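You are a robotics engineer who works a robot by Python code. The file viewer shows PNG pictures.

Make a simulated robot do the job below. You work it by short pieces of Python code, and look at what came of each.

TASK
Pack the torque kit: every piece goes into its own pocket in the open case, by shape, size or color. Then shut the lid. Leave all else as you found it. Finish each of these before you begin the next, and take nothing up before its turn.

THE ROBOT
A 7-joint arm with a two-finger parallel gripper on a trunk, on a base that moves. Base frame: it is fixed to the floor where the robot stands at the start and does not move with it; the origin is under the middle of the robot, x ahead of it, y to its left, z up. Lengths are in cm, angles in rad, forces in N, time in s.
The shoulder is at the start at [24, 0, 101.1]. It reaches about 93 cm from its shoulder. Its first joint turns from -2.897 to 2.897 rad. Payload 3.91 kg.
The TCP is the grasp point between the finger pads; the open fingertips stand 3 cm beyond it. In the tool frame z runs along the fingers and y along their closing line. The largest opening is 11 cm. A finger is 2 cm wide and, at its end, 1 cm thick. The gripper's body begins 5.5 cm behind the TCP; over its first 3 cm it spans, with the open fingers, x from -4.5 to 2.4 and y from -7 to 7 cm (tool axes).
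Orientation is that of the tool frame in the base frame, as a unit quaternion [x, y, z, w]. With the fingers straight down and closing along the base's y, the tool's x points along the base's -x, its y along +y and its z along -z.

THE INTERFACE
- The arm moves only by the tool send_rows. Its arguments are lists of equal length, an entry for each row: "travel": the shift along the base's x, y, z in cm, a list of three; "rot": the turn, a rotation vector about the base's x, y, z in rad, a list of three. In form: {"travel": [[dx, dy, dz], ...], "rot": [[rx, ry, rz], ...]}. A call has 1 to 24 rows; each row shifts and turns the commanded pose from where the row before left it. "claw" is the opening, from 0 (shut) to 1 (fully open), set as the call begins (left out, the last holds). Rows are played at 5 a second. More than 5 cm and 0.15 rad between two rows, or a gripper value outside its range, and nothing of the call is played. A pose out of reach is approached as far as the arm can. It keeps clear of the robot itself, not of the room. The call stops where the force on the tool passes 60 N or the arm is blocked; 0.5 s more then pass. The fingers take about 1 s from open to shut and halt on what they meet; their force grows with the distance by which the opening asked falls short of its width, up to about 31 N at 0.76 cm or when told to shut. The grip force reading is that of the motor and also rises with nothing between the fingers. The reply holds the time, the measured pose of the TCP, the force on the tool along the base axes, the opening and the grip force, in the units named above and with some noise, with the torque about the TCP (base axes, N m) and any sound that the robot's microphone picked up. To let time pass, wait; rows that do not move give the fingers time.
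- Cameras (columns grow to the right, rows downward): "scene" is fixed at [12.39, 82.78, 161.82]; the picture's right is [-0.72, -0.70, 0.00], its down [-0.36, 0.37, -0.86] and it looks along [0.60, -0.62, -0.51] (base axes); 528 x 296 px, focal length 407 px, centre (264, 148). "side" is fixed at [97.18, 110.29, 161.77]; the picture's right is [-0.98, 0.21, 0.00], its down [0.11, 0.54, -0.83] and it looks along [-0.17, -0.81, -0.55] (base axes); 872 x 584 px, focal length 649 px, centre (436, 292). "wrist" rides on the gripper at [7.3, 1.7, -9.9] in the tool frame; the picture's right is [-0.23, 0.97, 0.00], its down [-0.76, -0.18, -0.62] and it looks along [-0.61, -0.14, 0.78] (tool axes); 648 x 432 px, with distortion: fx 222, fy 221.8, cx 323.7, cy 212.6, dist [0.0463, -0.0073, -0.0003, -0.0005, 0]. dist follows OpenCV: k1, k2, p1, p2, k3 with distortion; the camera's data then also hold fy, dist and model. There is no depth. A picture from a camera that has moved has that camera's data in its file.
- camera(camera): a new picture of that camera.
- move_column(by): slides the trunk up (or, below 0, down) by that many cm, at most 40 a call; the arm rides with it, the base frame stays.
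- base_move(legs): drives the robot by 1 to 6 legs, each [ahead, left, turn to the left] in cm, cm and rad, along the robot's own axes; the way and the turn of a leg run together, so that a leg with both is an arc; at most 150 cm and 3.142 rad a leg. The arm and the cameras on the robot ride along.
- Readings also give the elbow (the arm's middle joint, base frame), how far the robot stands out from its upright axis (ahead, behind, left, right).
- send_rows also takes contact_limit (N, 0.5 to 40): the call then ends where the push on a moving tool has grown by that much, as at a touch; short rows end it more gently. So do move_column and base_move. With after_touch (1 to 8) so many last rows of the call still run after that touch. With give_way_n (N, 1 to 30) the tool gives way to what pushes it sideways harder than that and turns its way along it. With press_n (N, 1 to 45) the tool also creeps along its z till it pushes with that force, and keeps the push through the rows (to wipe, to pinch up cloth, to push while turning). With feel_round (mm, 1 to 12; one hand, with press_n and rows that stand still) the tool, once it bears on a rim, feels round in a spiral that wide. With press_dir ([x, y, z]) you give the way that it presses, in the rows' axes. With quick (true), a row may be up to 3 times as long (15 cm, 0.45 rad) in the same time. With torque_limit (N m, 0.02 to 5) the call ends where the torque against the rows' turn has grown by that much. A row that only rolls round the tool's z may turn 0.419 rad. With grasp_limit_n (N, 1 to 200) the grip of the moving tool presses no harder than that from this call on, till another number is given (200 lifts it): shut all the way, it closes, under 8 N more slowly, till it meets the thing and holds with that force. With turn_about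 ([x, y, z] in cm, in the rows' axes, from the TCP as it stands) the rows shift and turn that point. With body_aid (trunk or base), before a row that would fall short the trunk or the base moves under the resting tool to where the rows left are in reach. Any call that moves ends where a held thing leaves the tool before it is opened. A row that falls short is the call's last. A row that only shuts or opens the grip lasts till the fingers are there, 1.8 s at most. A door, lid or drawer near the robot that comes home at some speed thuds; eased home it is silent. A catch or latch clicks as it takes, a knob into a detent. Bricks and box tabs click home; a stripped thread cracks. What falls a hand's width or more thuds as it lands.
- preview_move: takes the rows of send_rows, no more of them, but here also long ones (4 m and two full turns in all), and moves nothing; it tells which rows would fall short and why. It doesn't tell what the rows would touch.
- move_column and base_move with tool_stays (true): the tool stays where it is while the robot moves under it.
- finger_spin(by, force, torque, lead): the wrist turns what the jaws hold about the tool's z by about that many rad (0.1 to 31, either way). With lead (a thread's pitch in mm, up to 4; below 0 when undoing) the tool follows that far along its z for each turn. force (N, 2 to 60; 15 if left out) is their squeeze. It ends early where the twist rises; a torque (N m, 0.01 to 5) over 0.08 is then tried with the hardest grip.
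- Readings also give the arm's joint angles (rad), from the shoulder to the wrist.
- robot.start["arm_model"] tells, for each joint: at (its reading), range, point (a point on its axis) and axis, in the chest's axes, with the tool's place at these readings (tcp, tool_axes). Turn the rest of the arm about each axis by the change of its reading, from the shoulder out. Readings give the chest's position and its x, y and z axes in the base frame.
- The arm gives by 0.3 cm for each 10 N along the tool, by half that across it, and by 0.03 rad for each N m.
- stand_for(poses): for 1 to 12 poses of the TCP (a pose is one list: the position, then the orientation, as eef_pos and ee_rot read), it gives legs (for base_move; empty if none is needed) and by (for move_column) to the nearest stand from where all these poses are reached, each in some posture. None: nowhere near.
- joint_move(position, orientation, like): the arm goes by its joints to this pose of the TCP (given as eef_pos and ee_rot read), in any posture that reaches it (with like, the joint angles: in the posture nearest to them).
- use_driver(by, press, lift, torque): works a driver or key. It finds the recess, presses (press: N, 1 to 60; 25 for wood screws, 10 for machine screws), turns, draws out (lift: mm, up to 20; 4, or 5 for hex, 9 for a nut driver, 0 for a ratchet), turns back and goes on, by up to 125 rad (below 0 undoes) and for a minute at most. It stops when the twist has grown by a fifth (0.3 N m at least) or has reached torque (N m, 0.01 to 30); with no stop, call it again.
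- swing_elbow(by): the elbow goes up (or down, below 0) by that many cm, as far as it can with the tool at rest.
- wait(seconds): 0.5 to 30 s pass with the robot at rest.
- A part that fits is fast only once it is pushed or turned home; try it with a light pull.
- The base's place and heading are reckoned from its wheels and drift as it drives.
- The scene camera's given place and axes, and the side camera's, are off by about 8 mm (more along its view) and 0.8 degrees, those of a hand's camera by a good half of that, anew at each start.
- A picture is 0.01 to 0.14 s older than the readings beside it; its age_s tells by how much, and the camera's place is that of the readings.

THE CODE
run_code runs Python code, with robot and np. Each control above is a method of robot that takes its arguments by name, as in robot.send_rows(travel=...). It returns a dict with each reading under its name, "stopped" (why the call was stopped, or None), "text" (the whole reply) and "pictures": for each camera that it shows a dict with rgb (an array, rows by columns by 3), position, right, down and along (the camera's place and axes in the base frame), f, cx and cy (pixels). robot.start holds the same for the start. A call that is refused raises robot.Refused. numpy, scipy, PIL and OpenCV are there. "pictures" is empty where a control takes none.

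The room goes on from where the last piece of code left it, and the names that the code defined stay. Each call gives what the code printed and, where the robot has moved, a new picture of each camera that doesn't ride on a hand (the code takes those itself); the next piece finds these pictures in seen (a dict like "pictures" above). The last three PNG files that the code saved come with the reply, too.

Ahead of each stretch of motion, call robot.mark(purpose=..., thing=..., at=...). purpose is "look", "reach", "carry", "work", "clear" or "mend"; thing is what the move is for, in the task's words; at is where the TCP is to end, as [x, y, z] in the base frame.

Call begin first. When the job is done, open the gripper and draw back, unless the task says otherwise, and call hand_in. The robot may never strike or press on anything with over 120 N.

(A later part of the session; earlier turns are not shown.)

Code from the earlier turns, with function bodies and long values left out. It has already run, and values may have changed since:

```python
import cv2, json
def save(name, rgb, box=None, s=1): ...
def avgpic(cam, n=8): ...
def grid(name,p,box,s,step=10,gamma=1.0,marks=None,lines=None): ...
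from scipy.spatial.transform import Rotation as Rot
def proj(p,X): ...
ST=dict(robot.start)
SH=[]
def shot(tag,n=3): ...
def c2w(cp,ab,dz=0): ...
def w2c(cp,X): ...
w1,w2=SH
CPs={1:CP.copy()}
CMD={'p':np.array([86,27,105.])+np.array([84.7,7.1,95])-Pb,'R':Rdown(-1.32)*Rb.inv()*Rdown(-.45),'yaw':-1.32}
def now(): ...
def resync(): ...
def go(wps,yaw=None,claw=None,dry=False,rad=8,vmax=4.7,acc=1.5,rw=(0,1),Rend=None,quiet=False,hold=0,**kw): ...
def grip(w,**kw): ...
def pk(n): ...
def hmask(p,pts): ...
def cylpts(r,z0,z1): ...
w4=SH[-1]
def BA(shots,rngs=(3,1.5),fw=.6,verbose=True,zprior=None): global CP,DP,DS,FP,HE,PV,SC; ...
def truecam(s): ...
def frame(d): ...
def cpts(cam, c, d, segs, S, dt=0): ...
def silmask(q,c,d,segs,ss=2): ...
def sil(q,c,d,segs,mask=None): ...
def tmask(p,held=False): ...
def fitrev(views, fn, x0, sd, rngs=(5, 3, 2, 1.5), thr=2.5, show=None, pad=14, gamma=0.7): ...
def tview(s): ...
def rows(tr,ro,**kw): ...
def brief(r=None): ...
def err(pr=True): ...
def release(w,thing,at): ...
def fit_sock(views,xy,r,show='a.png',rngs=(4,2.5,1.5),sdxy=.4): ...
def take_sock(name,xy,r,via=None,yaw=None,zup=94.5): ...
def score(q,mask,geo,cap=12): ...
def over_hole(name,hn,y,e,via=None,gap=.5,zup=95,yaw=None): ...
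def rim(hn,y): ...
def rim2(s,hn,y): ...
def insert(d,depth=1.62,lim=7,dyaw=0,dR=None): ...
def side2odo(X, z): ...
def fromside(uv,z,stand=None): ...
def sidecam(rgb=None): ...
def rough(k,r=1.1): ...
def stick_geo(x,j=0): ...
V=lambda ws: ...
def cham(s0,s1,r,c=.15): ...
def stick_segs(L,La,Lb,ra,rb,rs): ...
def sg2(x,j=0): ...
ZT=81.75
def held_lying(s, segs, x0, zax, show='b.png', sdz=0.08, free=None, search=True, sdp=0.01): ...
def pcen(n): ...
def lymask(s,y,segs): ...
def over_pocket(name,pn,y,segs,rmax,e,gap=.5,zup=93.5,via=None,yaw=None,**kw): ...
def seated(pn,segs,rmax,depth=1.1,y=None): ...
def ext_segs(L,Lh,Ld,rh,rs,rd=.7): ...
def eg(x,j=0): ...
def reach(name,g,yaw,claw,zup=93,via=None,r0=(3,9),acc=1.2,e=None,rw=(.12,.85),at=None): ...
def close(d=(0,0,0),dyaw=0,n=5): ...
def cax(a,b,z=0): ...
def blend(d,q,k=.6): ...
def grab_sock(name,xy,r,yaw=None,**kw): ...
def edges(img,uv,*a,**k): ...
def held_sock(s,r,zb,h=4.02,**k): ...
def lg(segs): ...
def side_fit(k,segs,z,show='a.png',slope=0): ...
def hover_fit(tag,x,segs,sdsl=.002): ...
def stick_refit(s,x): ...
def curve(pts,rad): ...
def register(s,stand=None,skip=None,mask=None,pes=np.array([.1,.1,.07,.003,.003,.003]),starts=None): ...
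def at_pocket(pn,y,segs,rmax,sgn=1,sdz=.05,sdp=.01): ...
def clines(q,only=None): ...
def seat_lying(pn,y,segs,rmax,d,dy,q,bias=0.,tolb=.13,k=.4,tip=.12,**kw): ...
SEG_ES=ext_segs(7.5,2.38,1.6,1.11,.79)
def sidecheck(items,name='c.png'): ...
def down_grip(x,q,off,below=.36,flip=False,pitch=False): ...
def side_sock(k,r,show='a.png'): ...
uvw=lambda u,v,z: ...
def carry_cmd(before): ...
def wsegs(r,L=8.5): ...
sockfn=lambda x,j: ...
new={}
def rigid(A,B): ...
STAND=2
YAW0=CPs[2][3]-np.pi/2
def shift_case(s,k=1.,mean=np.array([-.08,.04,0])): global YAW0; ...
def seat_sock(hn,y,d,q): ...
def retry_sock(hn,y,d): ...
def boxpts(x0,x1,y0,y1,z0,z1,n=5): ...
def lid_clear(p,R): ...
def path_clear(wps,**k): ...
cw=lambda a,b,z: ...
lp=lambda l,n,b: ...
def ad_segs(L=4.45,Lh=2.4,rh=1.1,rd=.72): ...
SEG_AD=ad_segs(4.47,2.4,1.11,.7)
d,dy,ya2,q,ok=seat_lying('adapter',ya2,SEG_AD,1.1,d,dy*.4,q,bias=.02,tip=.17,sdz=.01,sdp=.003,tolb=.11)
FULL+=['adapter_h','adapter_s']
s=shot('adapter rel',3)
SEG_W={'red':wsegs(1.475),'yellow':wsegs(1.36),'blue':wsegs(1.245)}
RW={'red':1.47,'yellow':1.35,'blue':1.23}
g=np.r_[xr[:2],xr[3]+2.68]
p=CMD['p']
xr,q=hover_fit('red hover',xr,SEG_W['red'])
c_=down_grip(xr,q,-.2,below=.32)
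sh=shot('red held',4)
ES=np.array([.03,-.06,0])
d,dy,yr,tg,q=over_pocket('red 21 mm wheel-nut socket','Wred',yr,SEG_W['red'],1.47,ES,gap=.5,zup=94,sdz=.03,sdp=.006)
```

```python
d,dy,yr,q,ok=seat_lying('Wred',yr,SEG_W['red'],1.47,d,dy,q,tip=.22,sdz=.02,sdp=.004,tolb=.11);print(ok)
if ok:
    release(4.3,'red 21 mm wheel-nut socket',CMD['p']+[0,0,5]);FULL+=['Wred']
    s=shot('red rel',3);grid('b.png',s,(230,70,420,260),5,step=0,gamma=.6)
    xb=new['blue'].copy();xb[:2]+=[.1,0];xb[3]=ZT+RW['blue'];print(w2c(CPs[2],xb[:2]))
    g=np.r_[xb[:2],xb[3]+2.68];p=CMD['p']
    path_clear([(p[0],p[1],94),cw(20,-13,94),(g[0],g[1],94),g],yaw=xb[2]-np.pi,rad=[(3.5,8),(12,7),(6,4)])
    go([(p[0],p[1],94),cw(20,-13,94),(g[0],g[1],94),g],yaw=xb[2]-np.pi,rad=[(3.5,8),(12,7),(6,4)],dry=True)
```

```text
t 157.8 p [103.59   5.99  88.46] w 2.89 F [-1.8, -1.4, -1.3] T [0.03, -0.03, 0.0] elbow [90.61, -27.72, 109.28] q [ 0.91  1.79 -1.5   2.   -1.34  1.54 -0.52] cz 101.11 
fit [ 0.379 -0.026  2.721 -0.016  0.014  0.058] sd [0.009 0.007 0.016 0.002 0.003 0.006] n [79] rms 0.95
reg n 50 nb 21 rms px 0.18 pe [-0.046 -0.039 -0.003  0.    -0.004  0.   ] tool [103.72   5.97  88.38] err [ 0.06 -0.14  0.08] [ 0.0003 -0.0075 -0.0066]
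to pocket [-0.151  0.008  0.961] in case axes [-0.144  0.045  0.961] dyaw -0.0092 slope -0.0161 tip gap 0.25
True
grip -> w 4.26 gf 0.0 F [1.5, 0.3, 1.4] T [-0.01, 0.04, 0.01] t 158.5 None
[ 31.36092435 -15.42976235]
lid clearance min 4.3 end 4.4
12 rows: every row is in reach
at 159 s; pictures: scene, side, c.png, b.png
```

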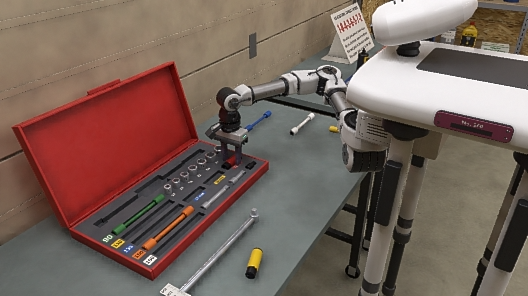

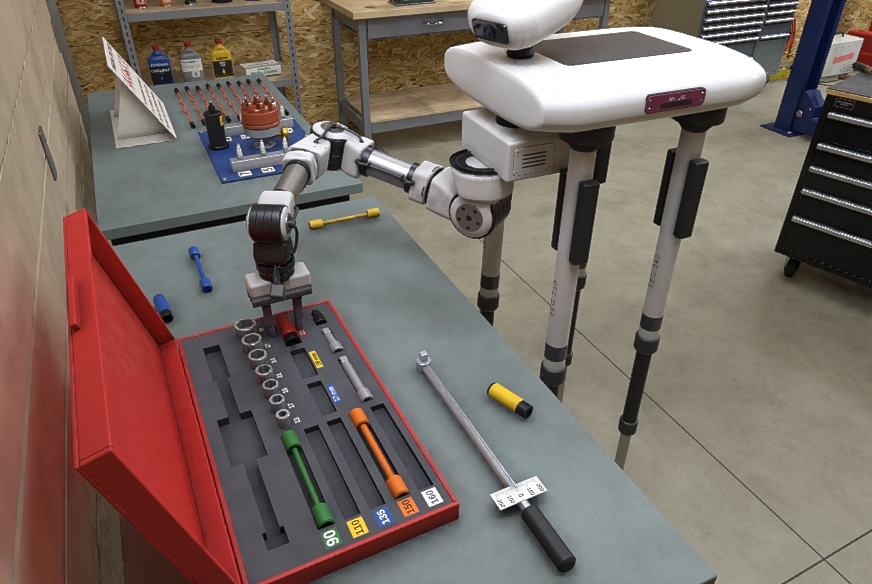

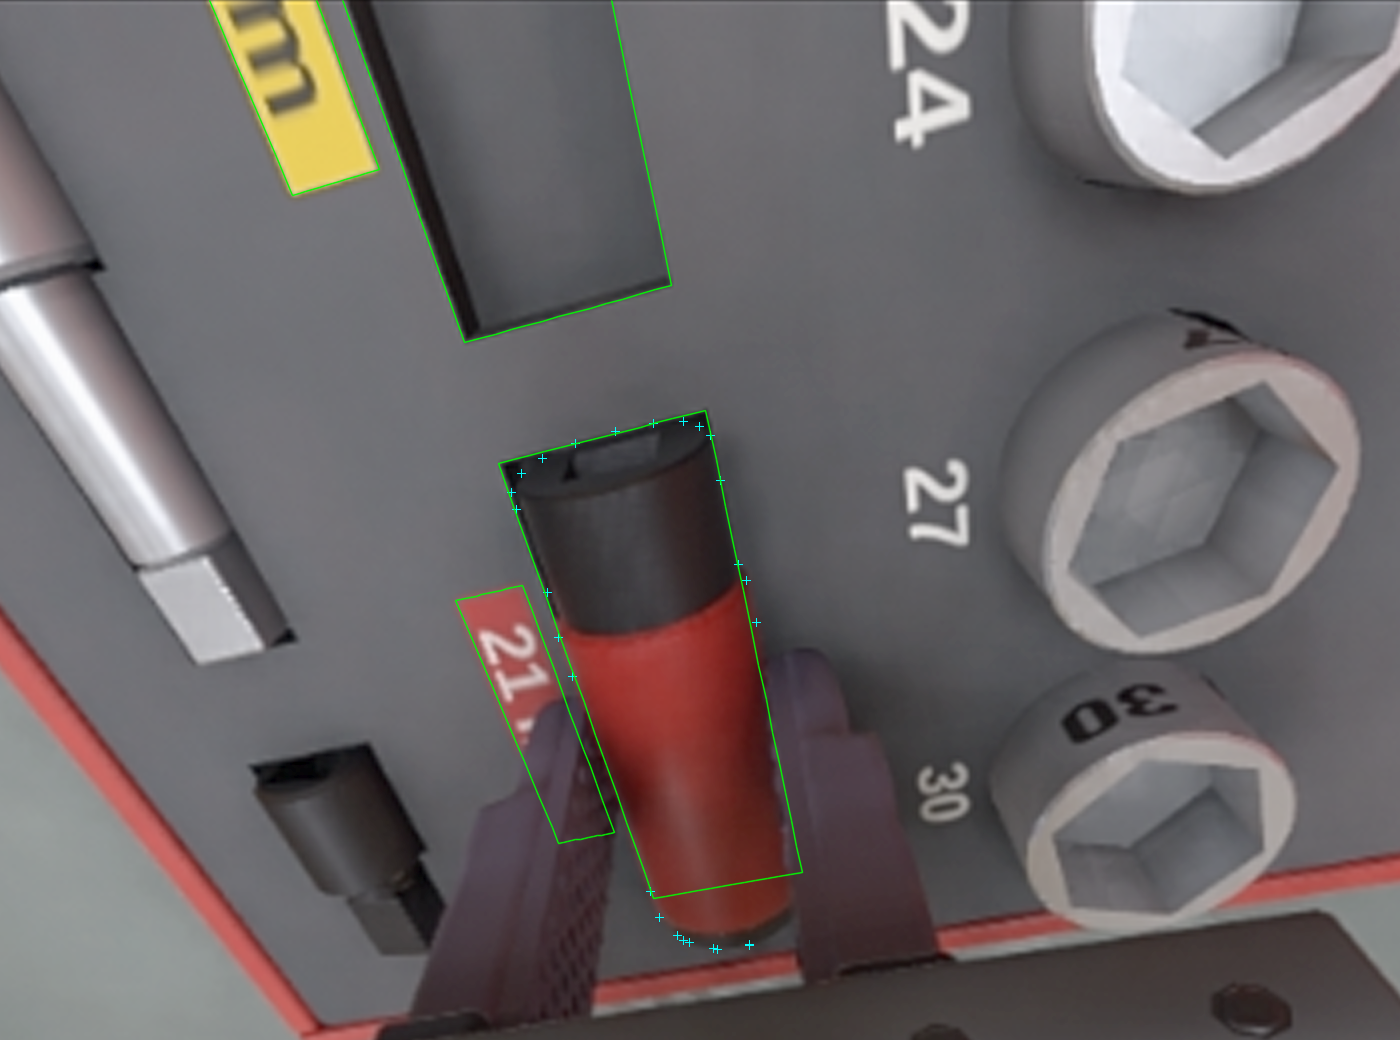

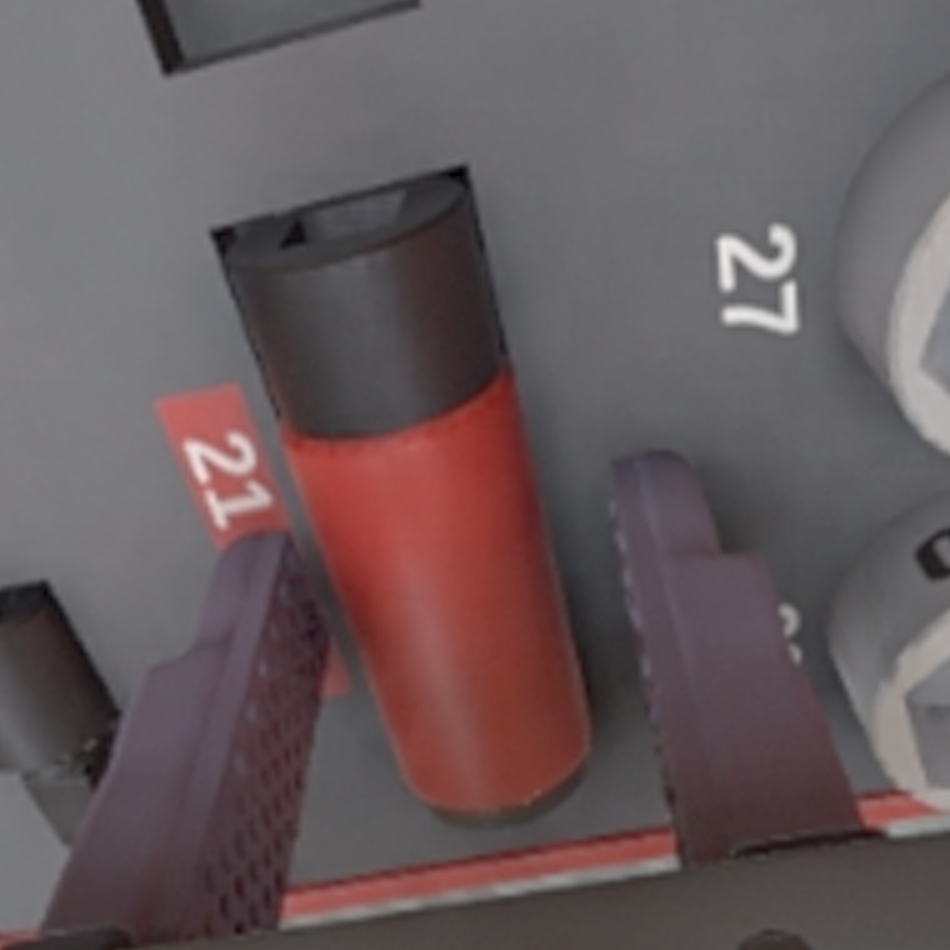

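```python
def depth_of(s,n,side):
    q=truecam(s);cp=CPs[s.get('stand',1)];p=pk(n);t=np.linspace(.3,.7,9)
    ab=np.c_[p[0]+t*(p[1]-p[0]),np.full(9,p[side])] if side>=2 else np.c_[np.full(9,p[side]),p[2]+t*(p[3]-p[2])]
    ds=np.arange(.3,2.4,.02);im=q['rgb'].astype(np.float32).mean(2)
    v=np.array([cv2.remap(im,*[proj(q,c2w(cp,ab,-d))[:,k].astype(np.float32)[None] for k in(0,1)],cv2.INTER_CUBIC).mean() for d in ds])
    return round(float(ds[4:-4][np.argmax(v[8:]-v[:-8])]),2)
byt=lambda t:[s for s in SH if s['tag']==t][-1]
print('Wred',depth_of(byt('adapter rim'),'Wred',2),depth_of(byt('adapter rim'),'Wred',1),'Wyellow',depth_of(byt('extS rim'),'Wyellow',2),depth_of(byt('extS rim'),'Wyellow',1),'Wblue',depth_of(byt('extL rim'),'Wblue',2),depth_of(byt('extL rim'),'Wblue',1))
print('sticks',depth_of(w1,'st_green',3),depth_of(byt('st_orange rim'),'st_yellow',1),'wrench',depth_of(w4,'wr_han',2),depth_of(w1,'wr_head',3),depth_of(byt('st_green rim'),'wr_b1',1))
seated('Wred',SEG_W['red'],1.49,depth=1.25)
```

```text
Wred 1.18 1.16 Wyellow 1.16 1.16 Wblue 1.14 1.18
sticks 1.16 1.18 wrench 1.58 1.56 1.54
reg n 47 nb 20 rms px 0.21 pe [-0.057 -0.103  0.059  0.    -0.005 -0.002] tool [103.89   5.96  88.32] err [ 0.23 -0.14  0.02] [ 0.0002 -0.0074 -0.0074]
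fit [ 0.128  0.099  0.59  -0.018  0.122] sd [0.007 0.012 0.031 0.002 0.006] n [110] rms 1.23
at 159 s; pictures: b.png, c.png
```

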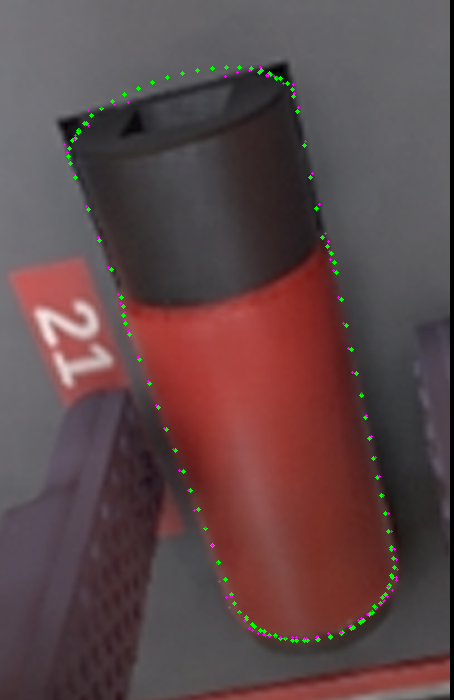

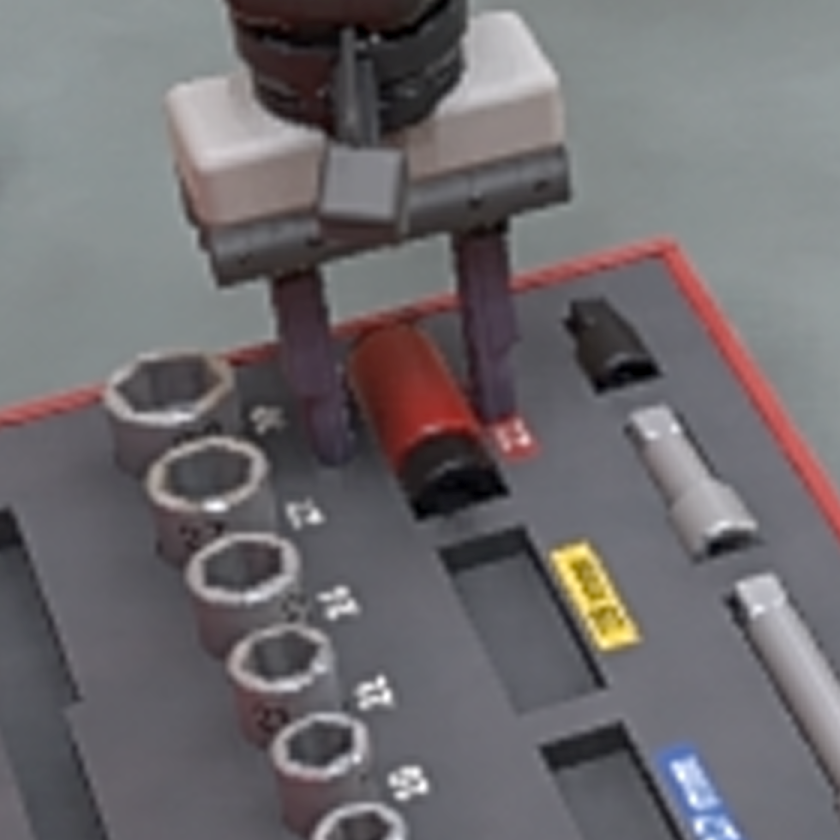

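```python
reach('blue 17 mm wheel-nut socket',g+[0,0,2.4],xb[2]-np.pi,4.4,zup=94,at=g,r0=(3.5,8),via=[cw(20,-13,94)])
xb,q=hover_fit('blue hover',xb,SEG_W['blue'])
sidecheck([('Wred',SEG_W['red'],.3),('extS',SEG_ES,0),('adapter',SEG_AD,0)])
```

```text
13 rows t 161.5 p [129.2  -10.57  88.15] w 4.35 F [-0.3, 0.2, -0.2] T [0.04, 0.01, 0.0] elbow [94.69, -21.55, 105.76] q [ 0.69  1.7  -1.57  0.9  -1.47  1.64 -1.48] cz 101.16 
reg n 0 nb 0 rms px 0.00 pe [0. 0. 0. 0. 0. 0.] tool [129.21 -10.6   88.1 ] err [ 0.12 -0.21  0.02] [-0.0007 -0.0016 -0.0036]
fit [128.89  -10.473   1.897  83.024  -0.003   0.023] sd [0.004 0.007 0.002 0.016 0.002 0.005] n [118] rms 0.83
Wred fit [ 0.028  0.027  0.045  0.004 -0.041] sd [0.016 0.068 0.053 0.003 0.005] n [169] rms 0.82
extS fit [-0.094  0.025 -0.183 -0.    -0.026] sd [0.022 0.067 0.056 0.004 0.007] n [137] rms 1.14
adapter fit [-0.023  0.024 -0.045  0.002 -0.019] sd [0.021 0.067 0.053 0.004 0.012] n [119] rms 1.03
at 162 s; pictures: scene, side, a.png, c.png
```

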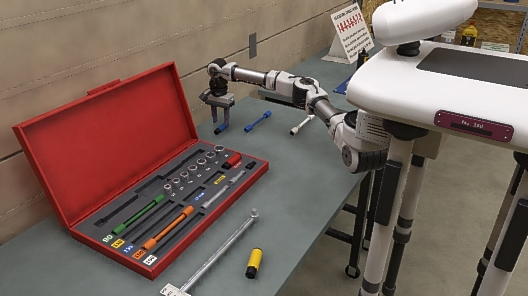

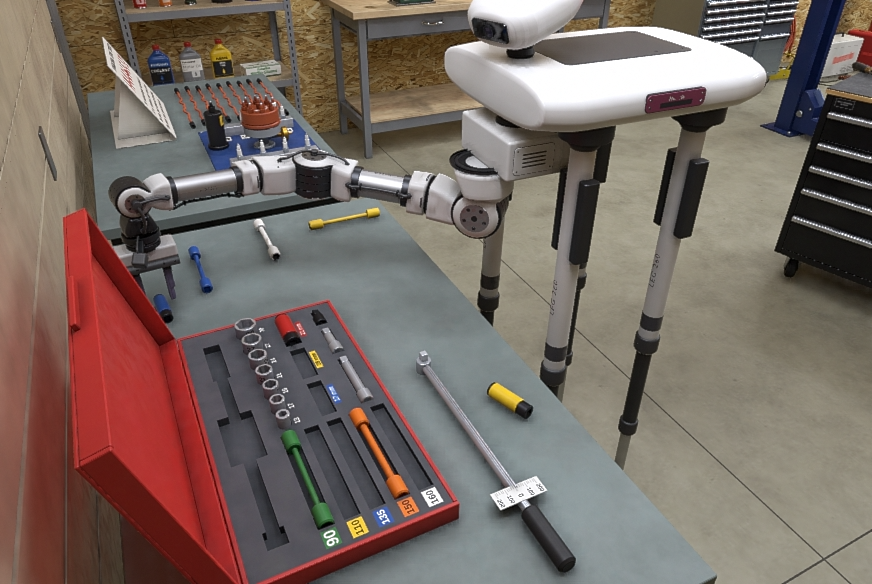

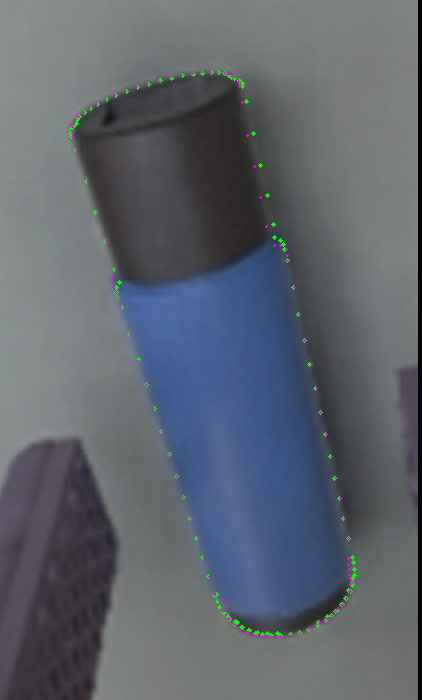

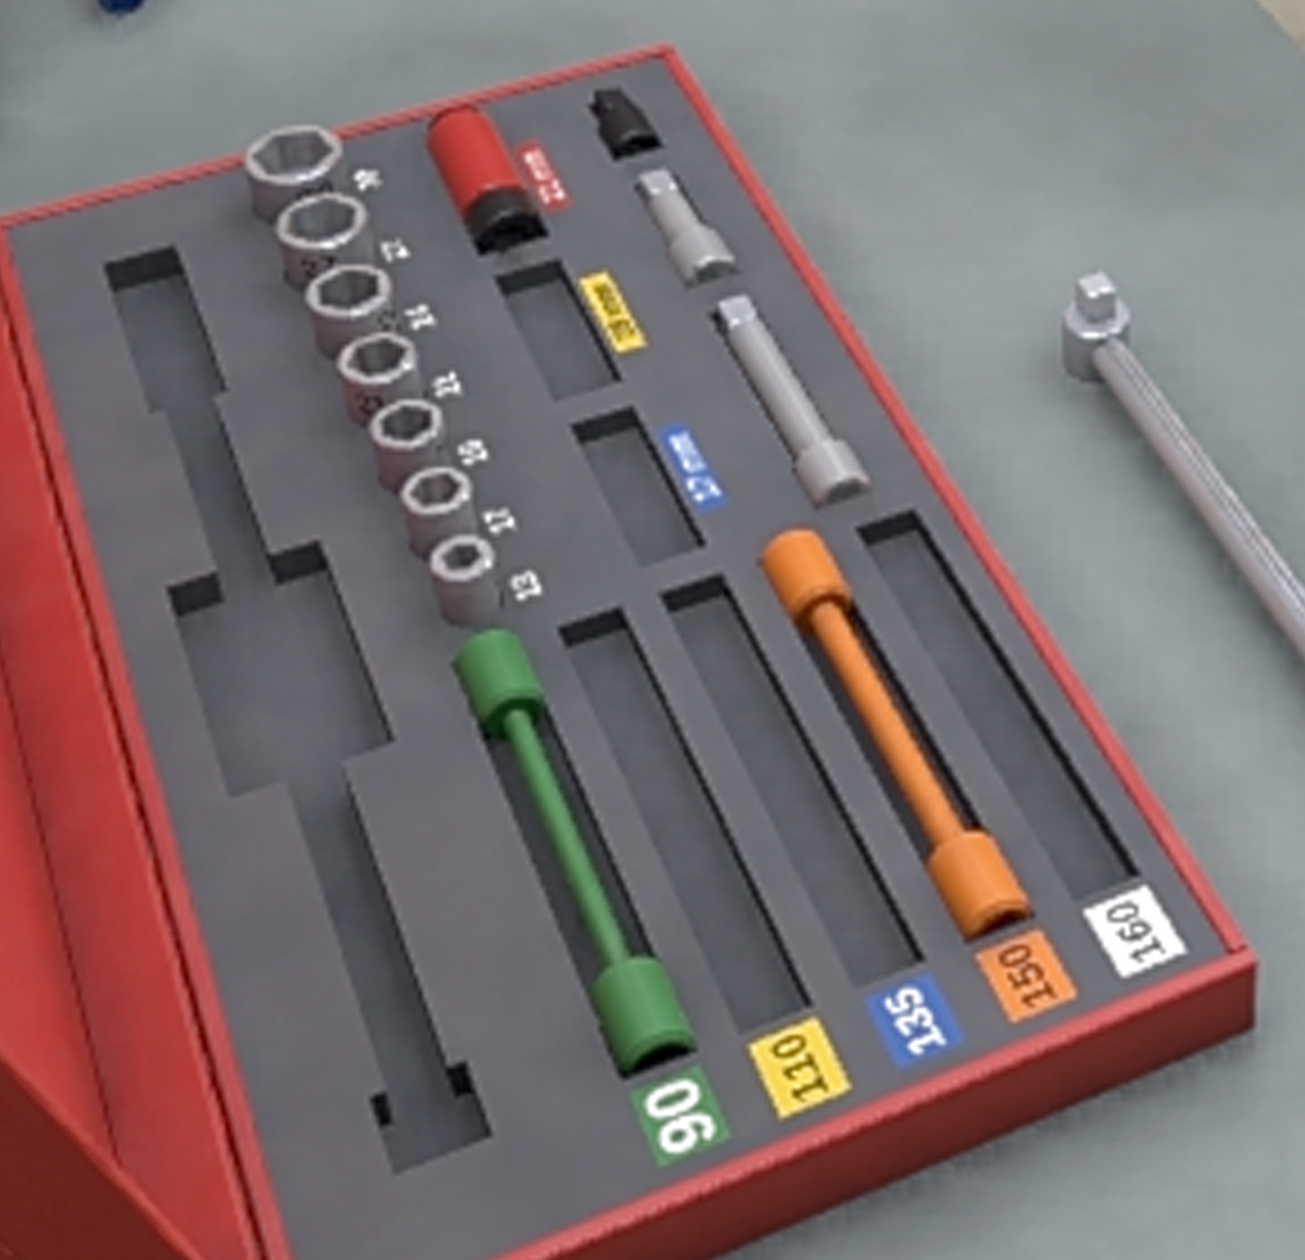

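```python
ES=np.array([.07,-.12,.02]);EF=np.array([.08,-.14,0])
xb[3]=ZT+RW['blue'];xb[4]=0
c_=down_grip(xb,q,-.2,below=.32);print(c_)
sh=shot('blue held',4);yb=held_lying(sh,SEG_W['blue'],[c_[0],-.02,c_[2],0,0,0],None,sdp=.006)
assert 2.25<ST['gripper_width']<2.6
yb[3]=np.clip(yb[3],-.004,.004);p=CMD['p']
assert path_clear([(p[0],p[1],94),cw(17,-10,94),cw(10.7,27.5,94),cw(10.7,27.5,89.5)],yaw=YAW0,rad=[(3.5,9),14,(9,2.5)],rw=(.12,.85))>3
d,dy,yb,tg,q=over_pocket('blue 17 mm wheel-nut socket','Wblue',yb,SEG_W['blue'],1.23,ES,gap=.5,zup=94,via=[cw(17,-10,94)],sdz=.03,sdp=.006);print('blend',blend(d,q))
```

```text
5 rows t 162.8 p [128.97 -10.67  85.61] w 4.35 F [-0.3, -0.1, 0.0] T [0.0, -0.02, 0.01] elbow [94.79, -22.29, 104.55] q [ 0.72  1.66 -1.59  0.94 -1.49  1.61 -1.46] cz 101.16 
grip -> w 2.41 gf 30.8 F [0.2, 0.4, -0.8] T [-0.02, -0.01, -0.02] t 163.8 None
tool x [-0.32   0.947  0.   ]
[ 0.20877803 -0.00306447  2.58      ]
fit [ 0.279  0.004  2.468 -0.005  0.009 -0.006] sd [0.012 0.007 0.033 0.002 0.005 0.007] n [83] rms 0.77
lid clearance min 4.3 end 14.7
17 rows t 167.6 p [98.71 26.12 89.41] w 2.41 F [-0.3, 0.8, -1.3] T [0.0, -0.04, 0.01] elbow [96.19, -10.09, 111.07] q [ 0.37  1.85 -1.57  1.78 -1.3   1.52 -0.21] cz 101.16 
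fit [ 0.417  0.047  2.471 -0.015  0.012 -0.002] sd [0.01  0.009 0.027 0.003 0.005 0.007] n [73] rms 1.24
reg n 78 nb 18 rms px 0.20 pe [-0.112 -0.083  0.169  0.    -0.003  0.001] tool [98.67 26.1  89.39] err [0.26 0.09 0.06] [-0.0008 -0.003  -0.0055]
to pocket [-0.203 -0.351 -0.54 ] in case axes [-0.284 -0.289 -0.54 ] dyaw -0.0055 slope -0.0138 tip gap 1.26
blend [-0.09162366 -0.22542214 -0.51399739]
at 168 s; pictures: scene, side, b.png, c.png
```

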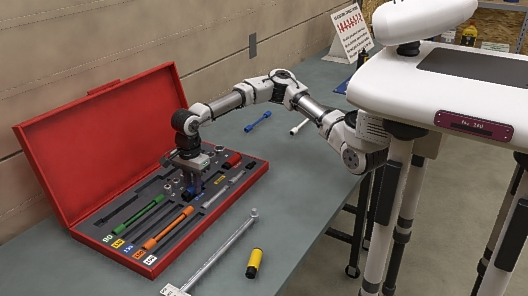

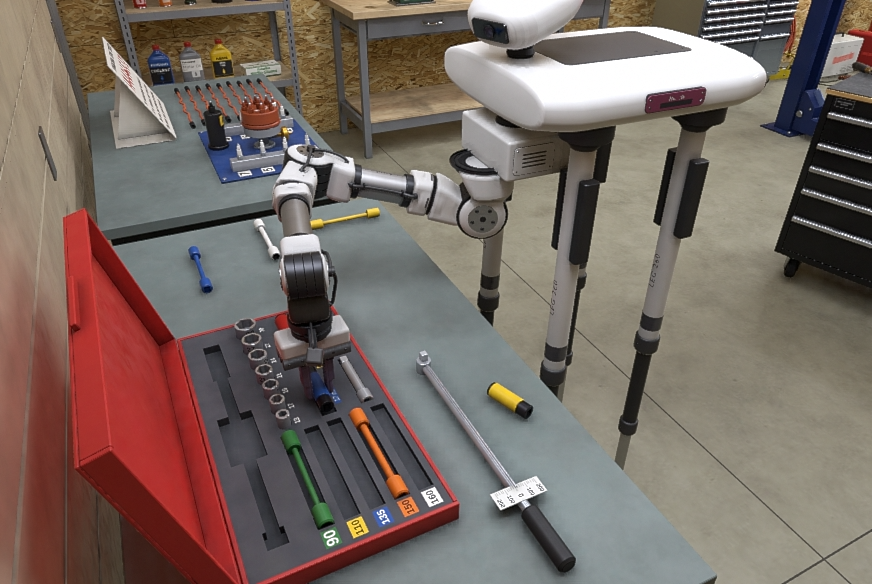

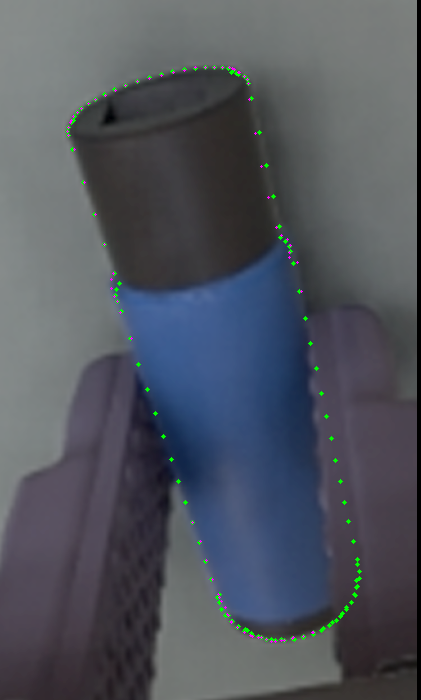

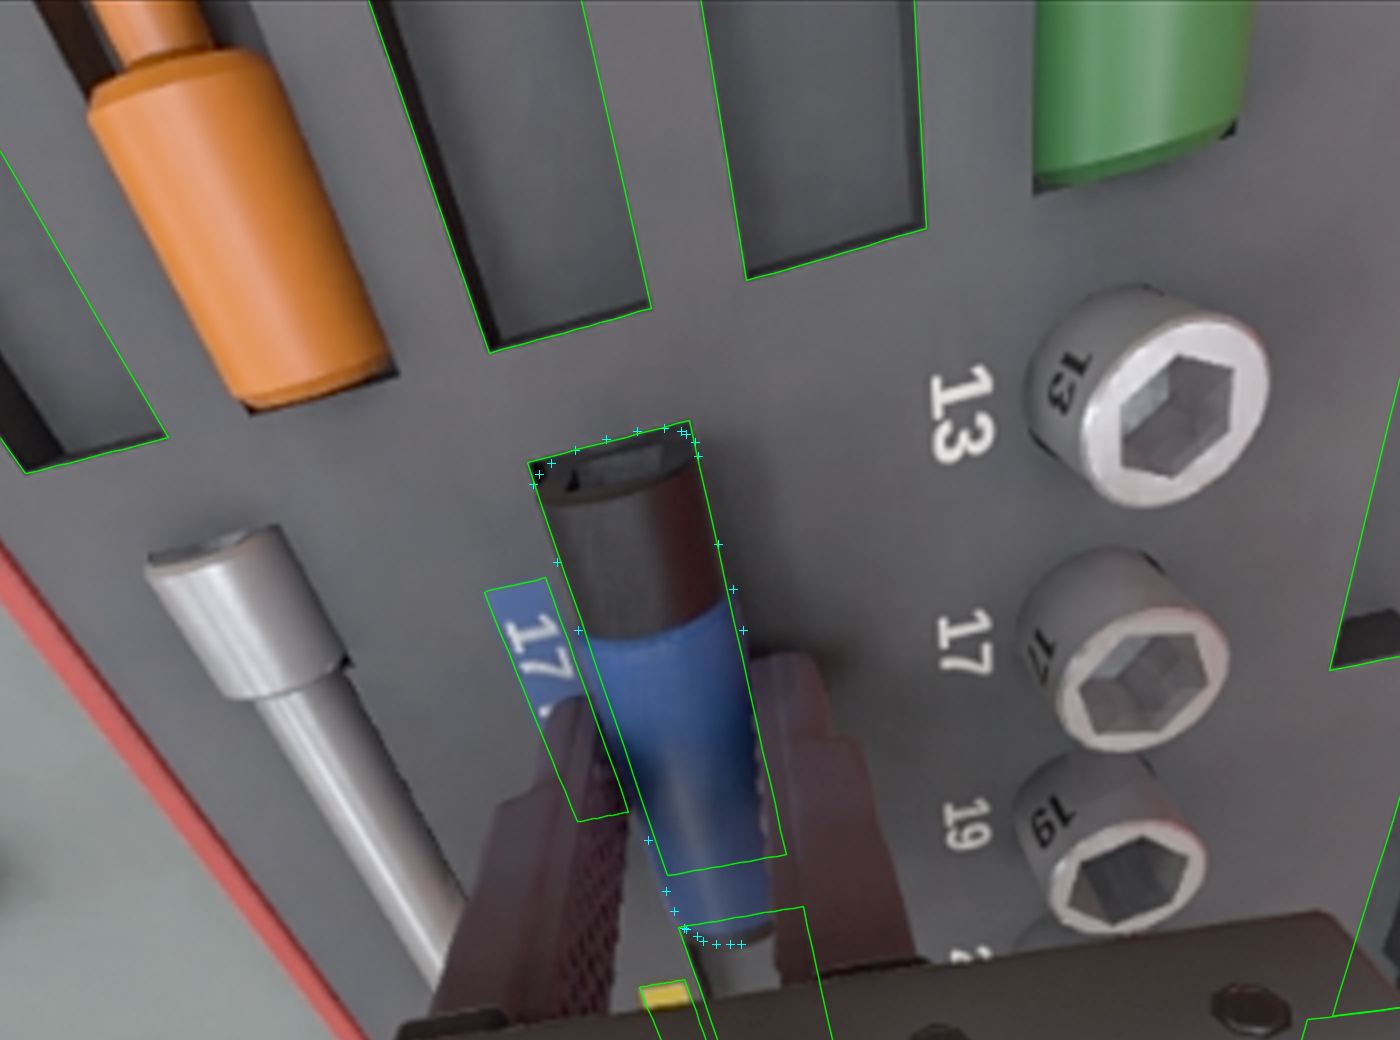

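```python
def at_pocket(pn,y,segs,rmax,sgn=1,sdz=.05,sdp=.01,fixed=False):
    s=shot(pn+' rim',4);y2=np.array(y) if fixed else held_lying(s,segs,y,0,show=None,sdz=sdz,search=False,sdp=sdp);q=register(s,mask=lymask(s,y2,segs));cp=CPs[STAND]
    H=c2w(cp,pcen(pn));c=q['t']+q['Rm']@y2[:3];ax=q['Rm']@[np.cos(y2[3]),np.sin(y2[3]),y2[4]]
    d=H-(c-[0,0,rmax]);dy=(cp[3]+np.pi/2-np.arctan2(ax[1],ax[0])+np.pi/2)%np.pi-np.pi/2
    tipgap=q['t'][2]-2.98-cp[2]
    print('to pocket',d.round(3),'in case axes',Rot.from_rotvec([0,0,-cp[3]]).apply(d).round(3),'dyaw %.4f'%dy,'slope %.4f'%ax[2],'tip gap %.2f'%tipgap)
    S,uv,nr=sil(q,c,ax,[(a,b,r+y2[5]) for a,b,r in segs],tmask(s))
    grid('c.png',q,(150,0,500,260),4,step=0,gamma=.7,marks=uv[::3],lines=clines(q))
    return d,dy,y2,tipgap,q
def sleeve_v(s):
    im=s['rgb'].astype(float)[145:175,310:318];v=(im.max(2)-im.min(2)).mean(1);gd=np.diff(v);j=gd.argmax();k=np.arange(j-2,j+3);return 145+(gd[k]*k).sum()/gd[k].sum()
print(sleeve_v(sh),sleeve_v(SH[-1]))
yb=held_lying(sh,SEG_W['blue'],[.279,-.02,2.52,0,0,0],None,sdp=.004,sdz=.04,search=False,show=None);yb[1]=-.02;yb[3]=-.003
d,dy,yb,tg,q=at_pocket('Wblue',yb,SEG_W['blue'],1.23,fixed=True)
d,dy,yb,q,ok=seat_lying('Wblue',yb,SEG_W['blue'],1.23,d,dy,q,tip=.2,fixed=True,tolb=.11);print(ok)
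```

```text
157.85612788632326 157.8278008298755
fit [ 0.281  0.006  2.46  -0.004  0.006 -0.006] sd [0.009 0.007 0.024 0.002 0.003 0.007] n [81] rms 0.79
reg n 80 nb 20 rms px 0.19 pe [-0.112 -0.082  0.169  0.    -0.003  0.001] tool [98.67 26.1  89.39] err [0.26 0.09 0.06] [-0.0009 -0.003  -0.0055]
to pocket [-0.17  -0.203 -0.551] in case axes [-0.215 -0.154 -0.551] dyaw 0.0065 slope -0.0074 tip gap 1.26
t 168.4 p [98.48 25.88 88.98] w 2.41 F [-0.3, 0.0, -1.9] T [0.02, -0.01, 0.0] elbow [96.63, -9.86, 111.07] q [ 0.37  1.84 -1.57  1.79 -1.31  1.51 -0.21] cz 101.16 
reg n 78 nb 20 rms px 0.23 pe [-0.124 -0.131  0.082  0.001 -0.001  0.002] tool [98.51 25.93 88.87] err [ 0.19  0.04 -0.03] [ 0.     -0.0032 -0.0039]
to pocket [-0.009 -0.035 -0.028] in case axes [-0.017 -0.032 -0.028] dyaw -0.0016 slope -0.0066 tip gap 0.74
t 169.9 p [98.42 25.83 88.37] w 2.41 F [1.0, 0.5, -0.9] T [0.01, -0.04, 0.0] elbow [96.31, -10.22, 110.39] q [ 0.38  1.84 -1.58  1.8  -1.32  1.5  -0.2 ] cz 101.16 
reg n 77 nb 19 rms px 0.23 pe [-0.123  0.002 -0.036  0.002 -0.001 -0.001] tool [98.43 25.83 88.33] err [ 0.1  -0.07 -0.03] [ 0.0015 -0.003  -0.0032]
to pocket [0.065 0.062 0.511] in case axes [0.079 0.044 0.511] dyaw -0.0012 slope -0.0051 tip gap 0.20
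True
at 170 s; pictures: scene, side, c.png
```

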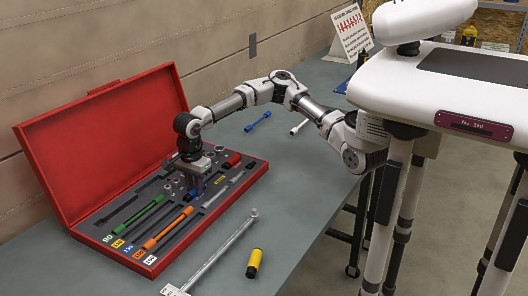

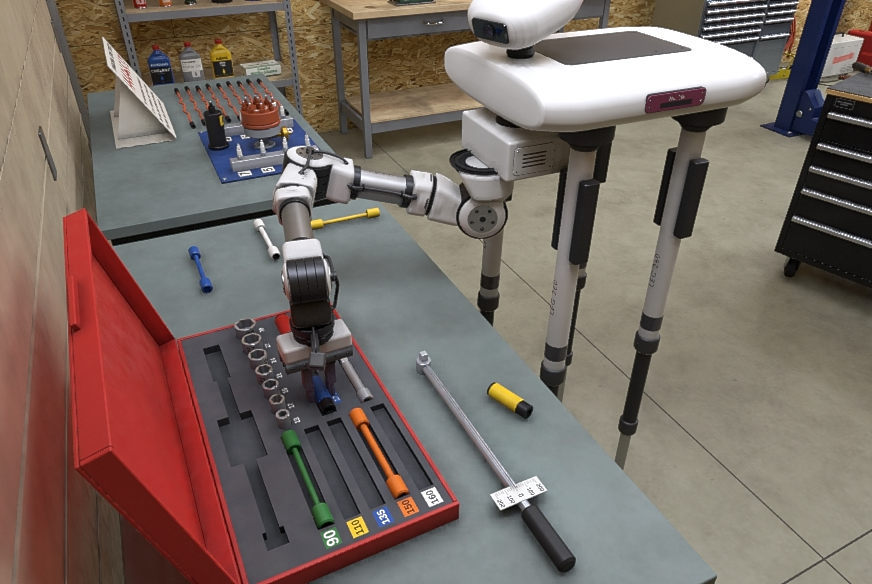

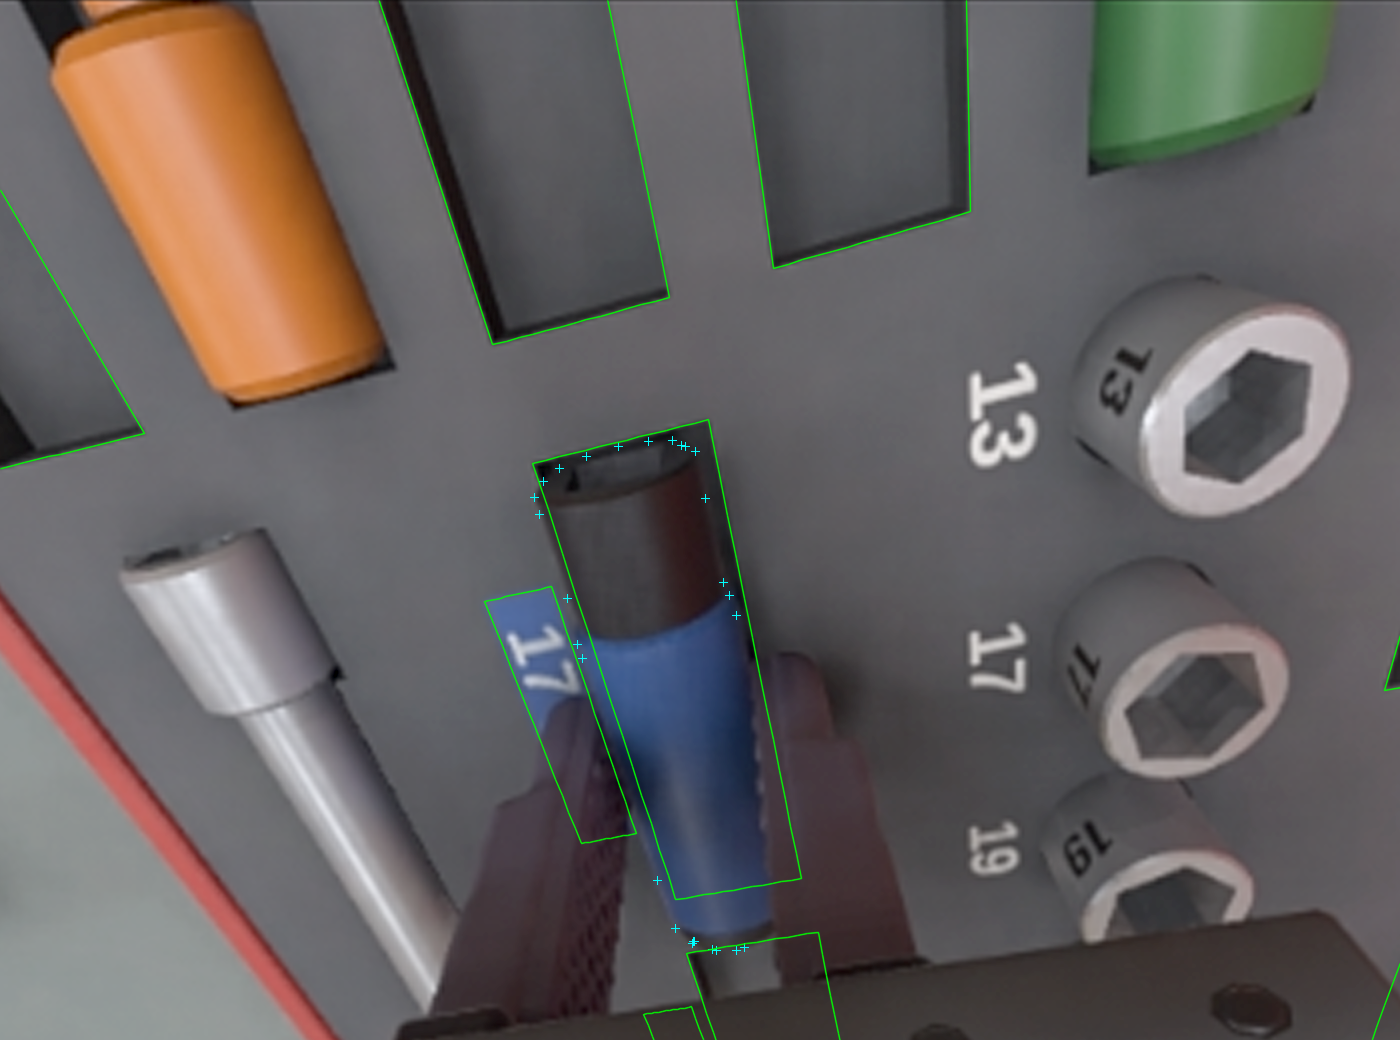

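```python
release(4.0,'blue 17 mm wheel-nut socket',CMD['p']+[0,0,5]);FULL+=['Wblue']
s=shot('blue rel',3);grid('b.png',s,(230,70,420,260),5,step=0,gamma=.6)
xy_=side_fit('yellowW',SEG_W['yellow'],ZT+RW['yellow'],show=None)
g=np.r_[xy_[:2],xy_[3]+2.68]
reach('yellow 19 mm wheel-nut socket',g+[0,0,2.5],xy_[2]-np.pi,4.7,zup=93.5,at=g,r0=(3.5,8))
xy_,q=hover_fit('yellow hover',xy_,SEG_W['yellow'])
save('c.png',SH[-1]['rgb'],(0,0,648,300),2.4)
```

```text
grip -> w 4.01 gf 0.0 F [-0.2, -0.1, 0.2] T [-0.01, 0.03, 0.0] t 170.7 None
fit [66.277 31.326  2.098 83.1   -0.    -0.042] sd [0.009 0.014 0.004 0.001 0.001 0.008] n [168] rms 0.96
12 rows t 173.4 p [66.23 31.49 88.24] w 4.68 F [-0.4, 0.1, -0.2] T [-0.01, -0.01, 0.03] elbow [93.17, 7.44, 110.47] q [-0.15  1.82 -1.49  2.17 -1.32  1.5   0.42] cz 101.42 
reg n 50 nb 12 rms px 0.64 pe [ 0.032 -0.147  0.029  0.001 -0.002 -0.004] tool [66.29 31.3  88.05] err [ 0.09 -0.16 -0.23] [ 0.0022 -0.0075 -0.0026]
fit [66.612 31.446  2.138 83.083  0.     0.028] sd [0.004 0.007 0.001 0.016 0.002 0.005] n [120] rms 0.69
at 173 s; pictures: scene, side, b.png, a.png, c.png
```

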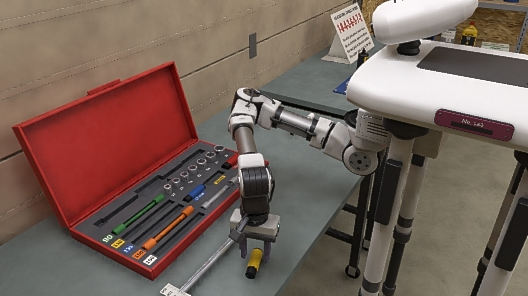

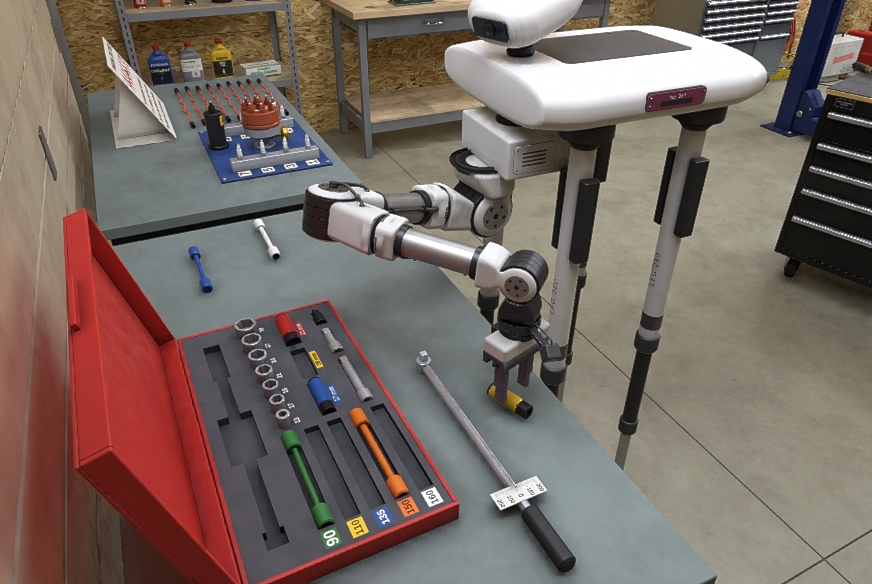

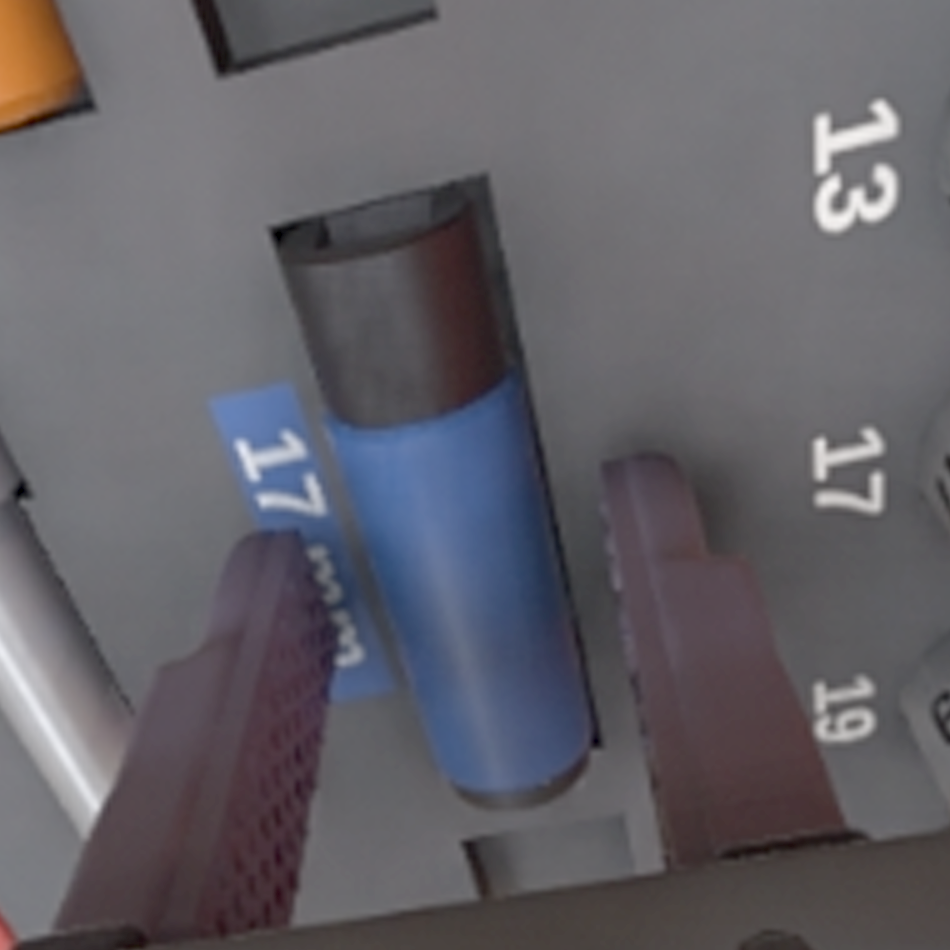

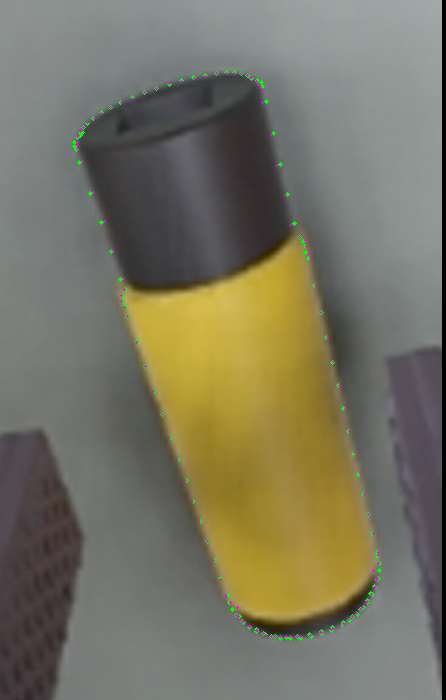

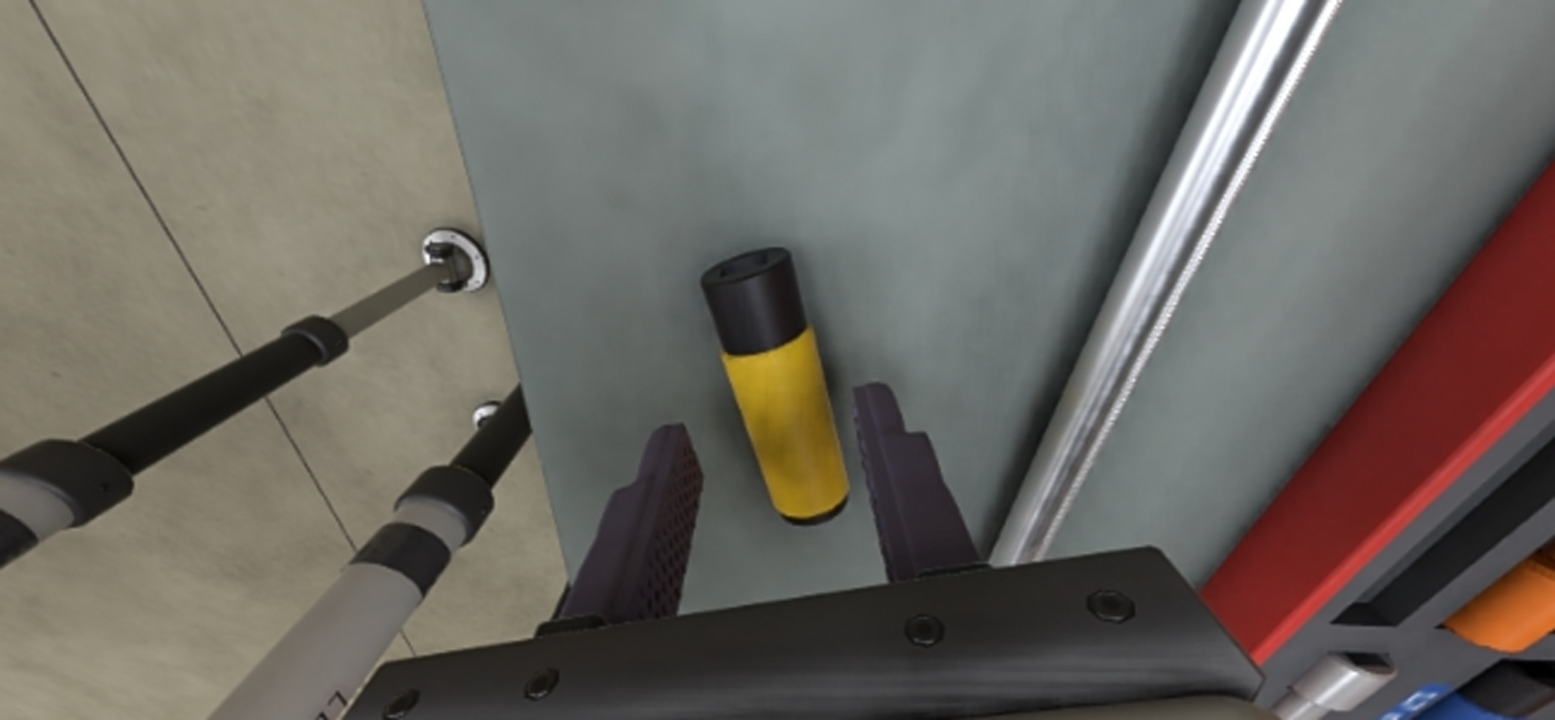

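```python
xy_[3]=ZT+RW['yellow'];xy_[4]=0
c_=down_grip(xy_,q,-.2,below=.28);print(c_)
sh=shot('yellow held',4);yy=held_lying(sh,SEG_W['yellow'],[c_[0],-.02,c_[2],0,0,0],None,sdp=.005,sdz=.05)
assert 2.5<ST['gripper_width']<2.85
yy[3]=-.003;yy[1]=-.02
d,dy,yy,tg,q=over_pocket('yellow 19 mm wheel-nut socket','Wyellow',yy,SEG_W['yellow'],1.35,ES,gap=.5,zup=93.5,fixed=True);print('blend',blend(d,q),sleeve_v(sh),sleeve_v(SH[-1]))
```

```text
5 rows t 174.7 p [66.78 31.41 85.96] w 4.68 F [0.5, 0.2, 0.0] T [0.0, 0.0, -0.01] elbow [93.74, 7.34, 109.33] q [-0.14  1.79 -1.54  2.18 -1.37  1.47  0.38] cz 101.42 
grip -> w 2.63 gf 30.8 F [0.4, 0.1, 0.4] T [-0.03, 0.0, 0.04] t 175.7 None
tool x [-0.537  0.843  0.   ]
[-0.06133552 -0.22697408  2.78      ]
fit [ 0.15  -0.017  2.687 -0.002  0.007  0.025] sd [0.01  0.007 0.027 0.002 0.004 0.007] n [83] rms 0.83
14 rows t 178.9 p [101.2   16.16  89.77] w 2.63 F [0.2, 0.4, -2.0] T [0.02, 0.01, -0.03] elbow [95.61, -19.41, 106.25] q [ 0.63  1.7  -1.42  1.92 -1.4   1.67 -0.31] cz 101.28 
reg n 56 nb 15 rms px 0.34 pe [-0.07  -0.063  0.021  0.002 -0.002 -0.   ] tool [101.21  16.12  89.65] err [ 0.28 -0.09 -0.01] [ 0.0019 -0.0012  0.0014]
to pocket [-0.212 -0.031 -0.465] in case axes [-0.213  0.023 -0.465] dyaw -0.0014 slope -0.0053 tip gap 1.52
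blend [-0.08671603 -0.01542392 -0.48624248] 159.32322274881517 159.27320125130345
at 179 s; pictures: scene, side, b.png, c.png
```

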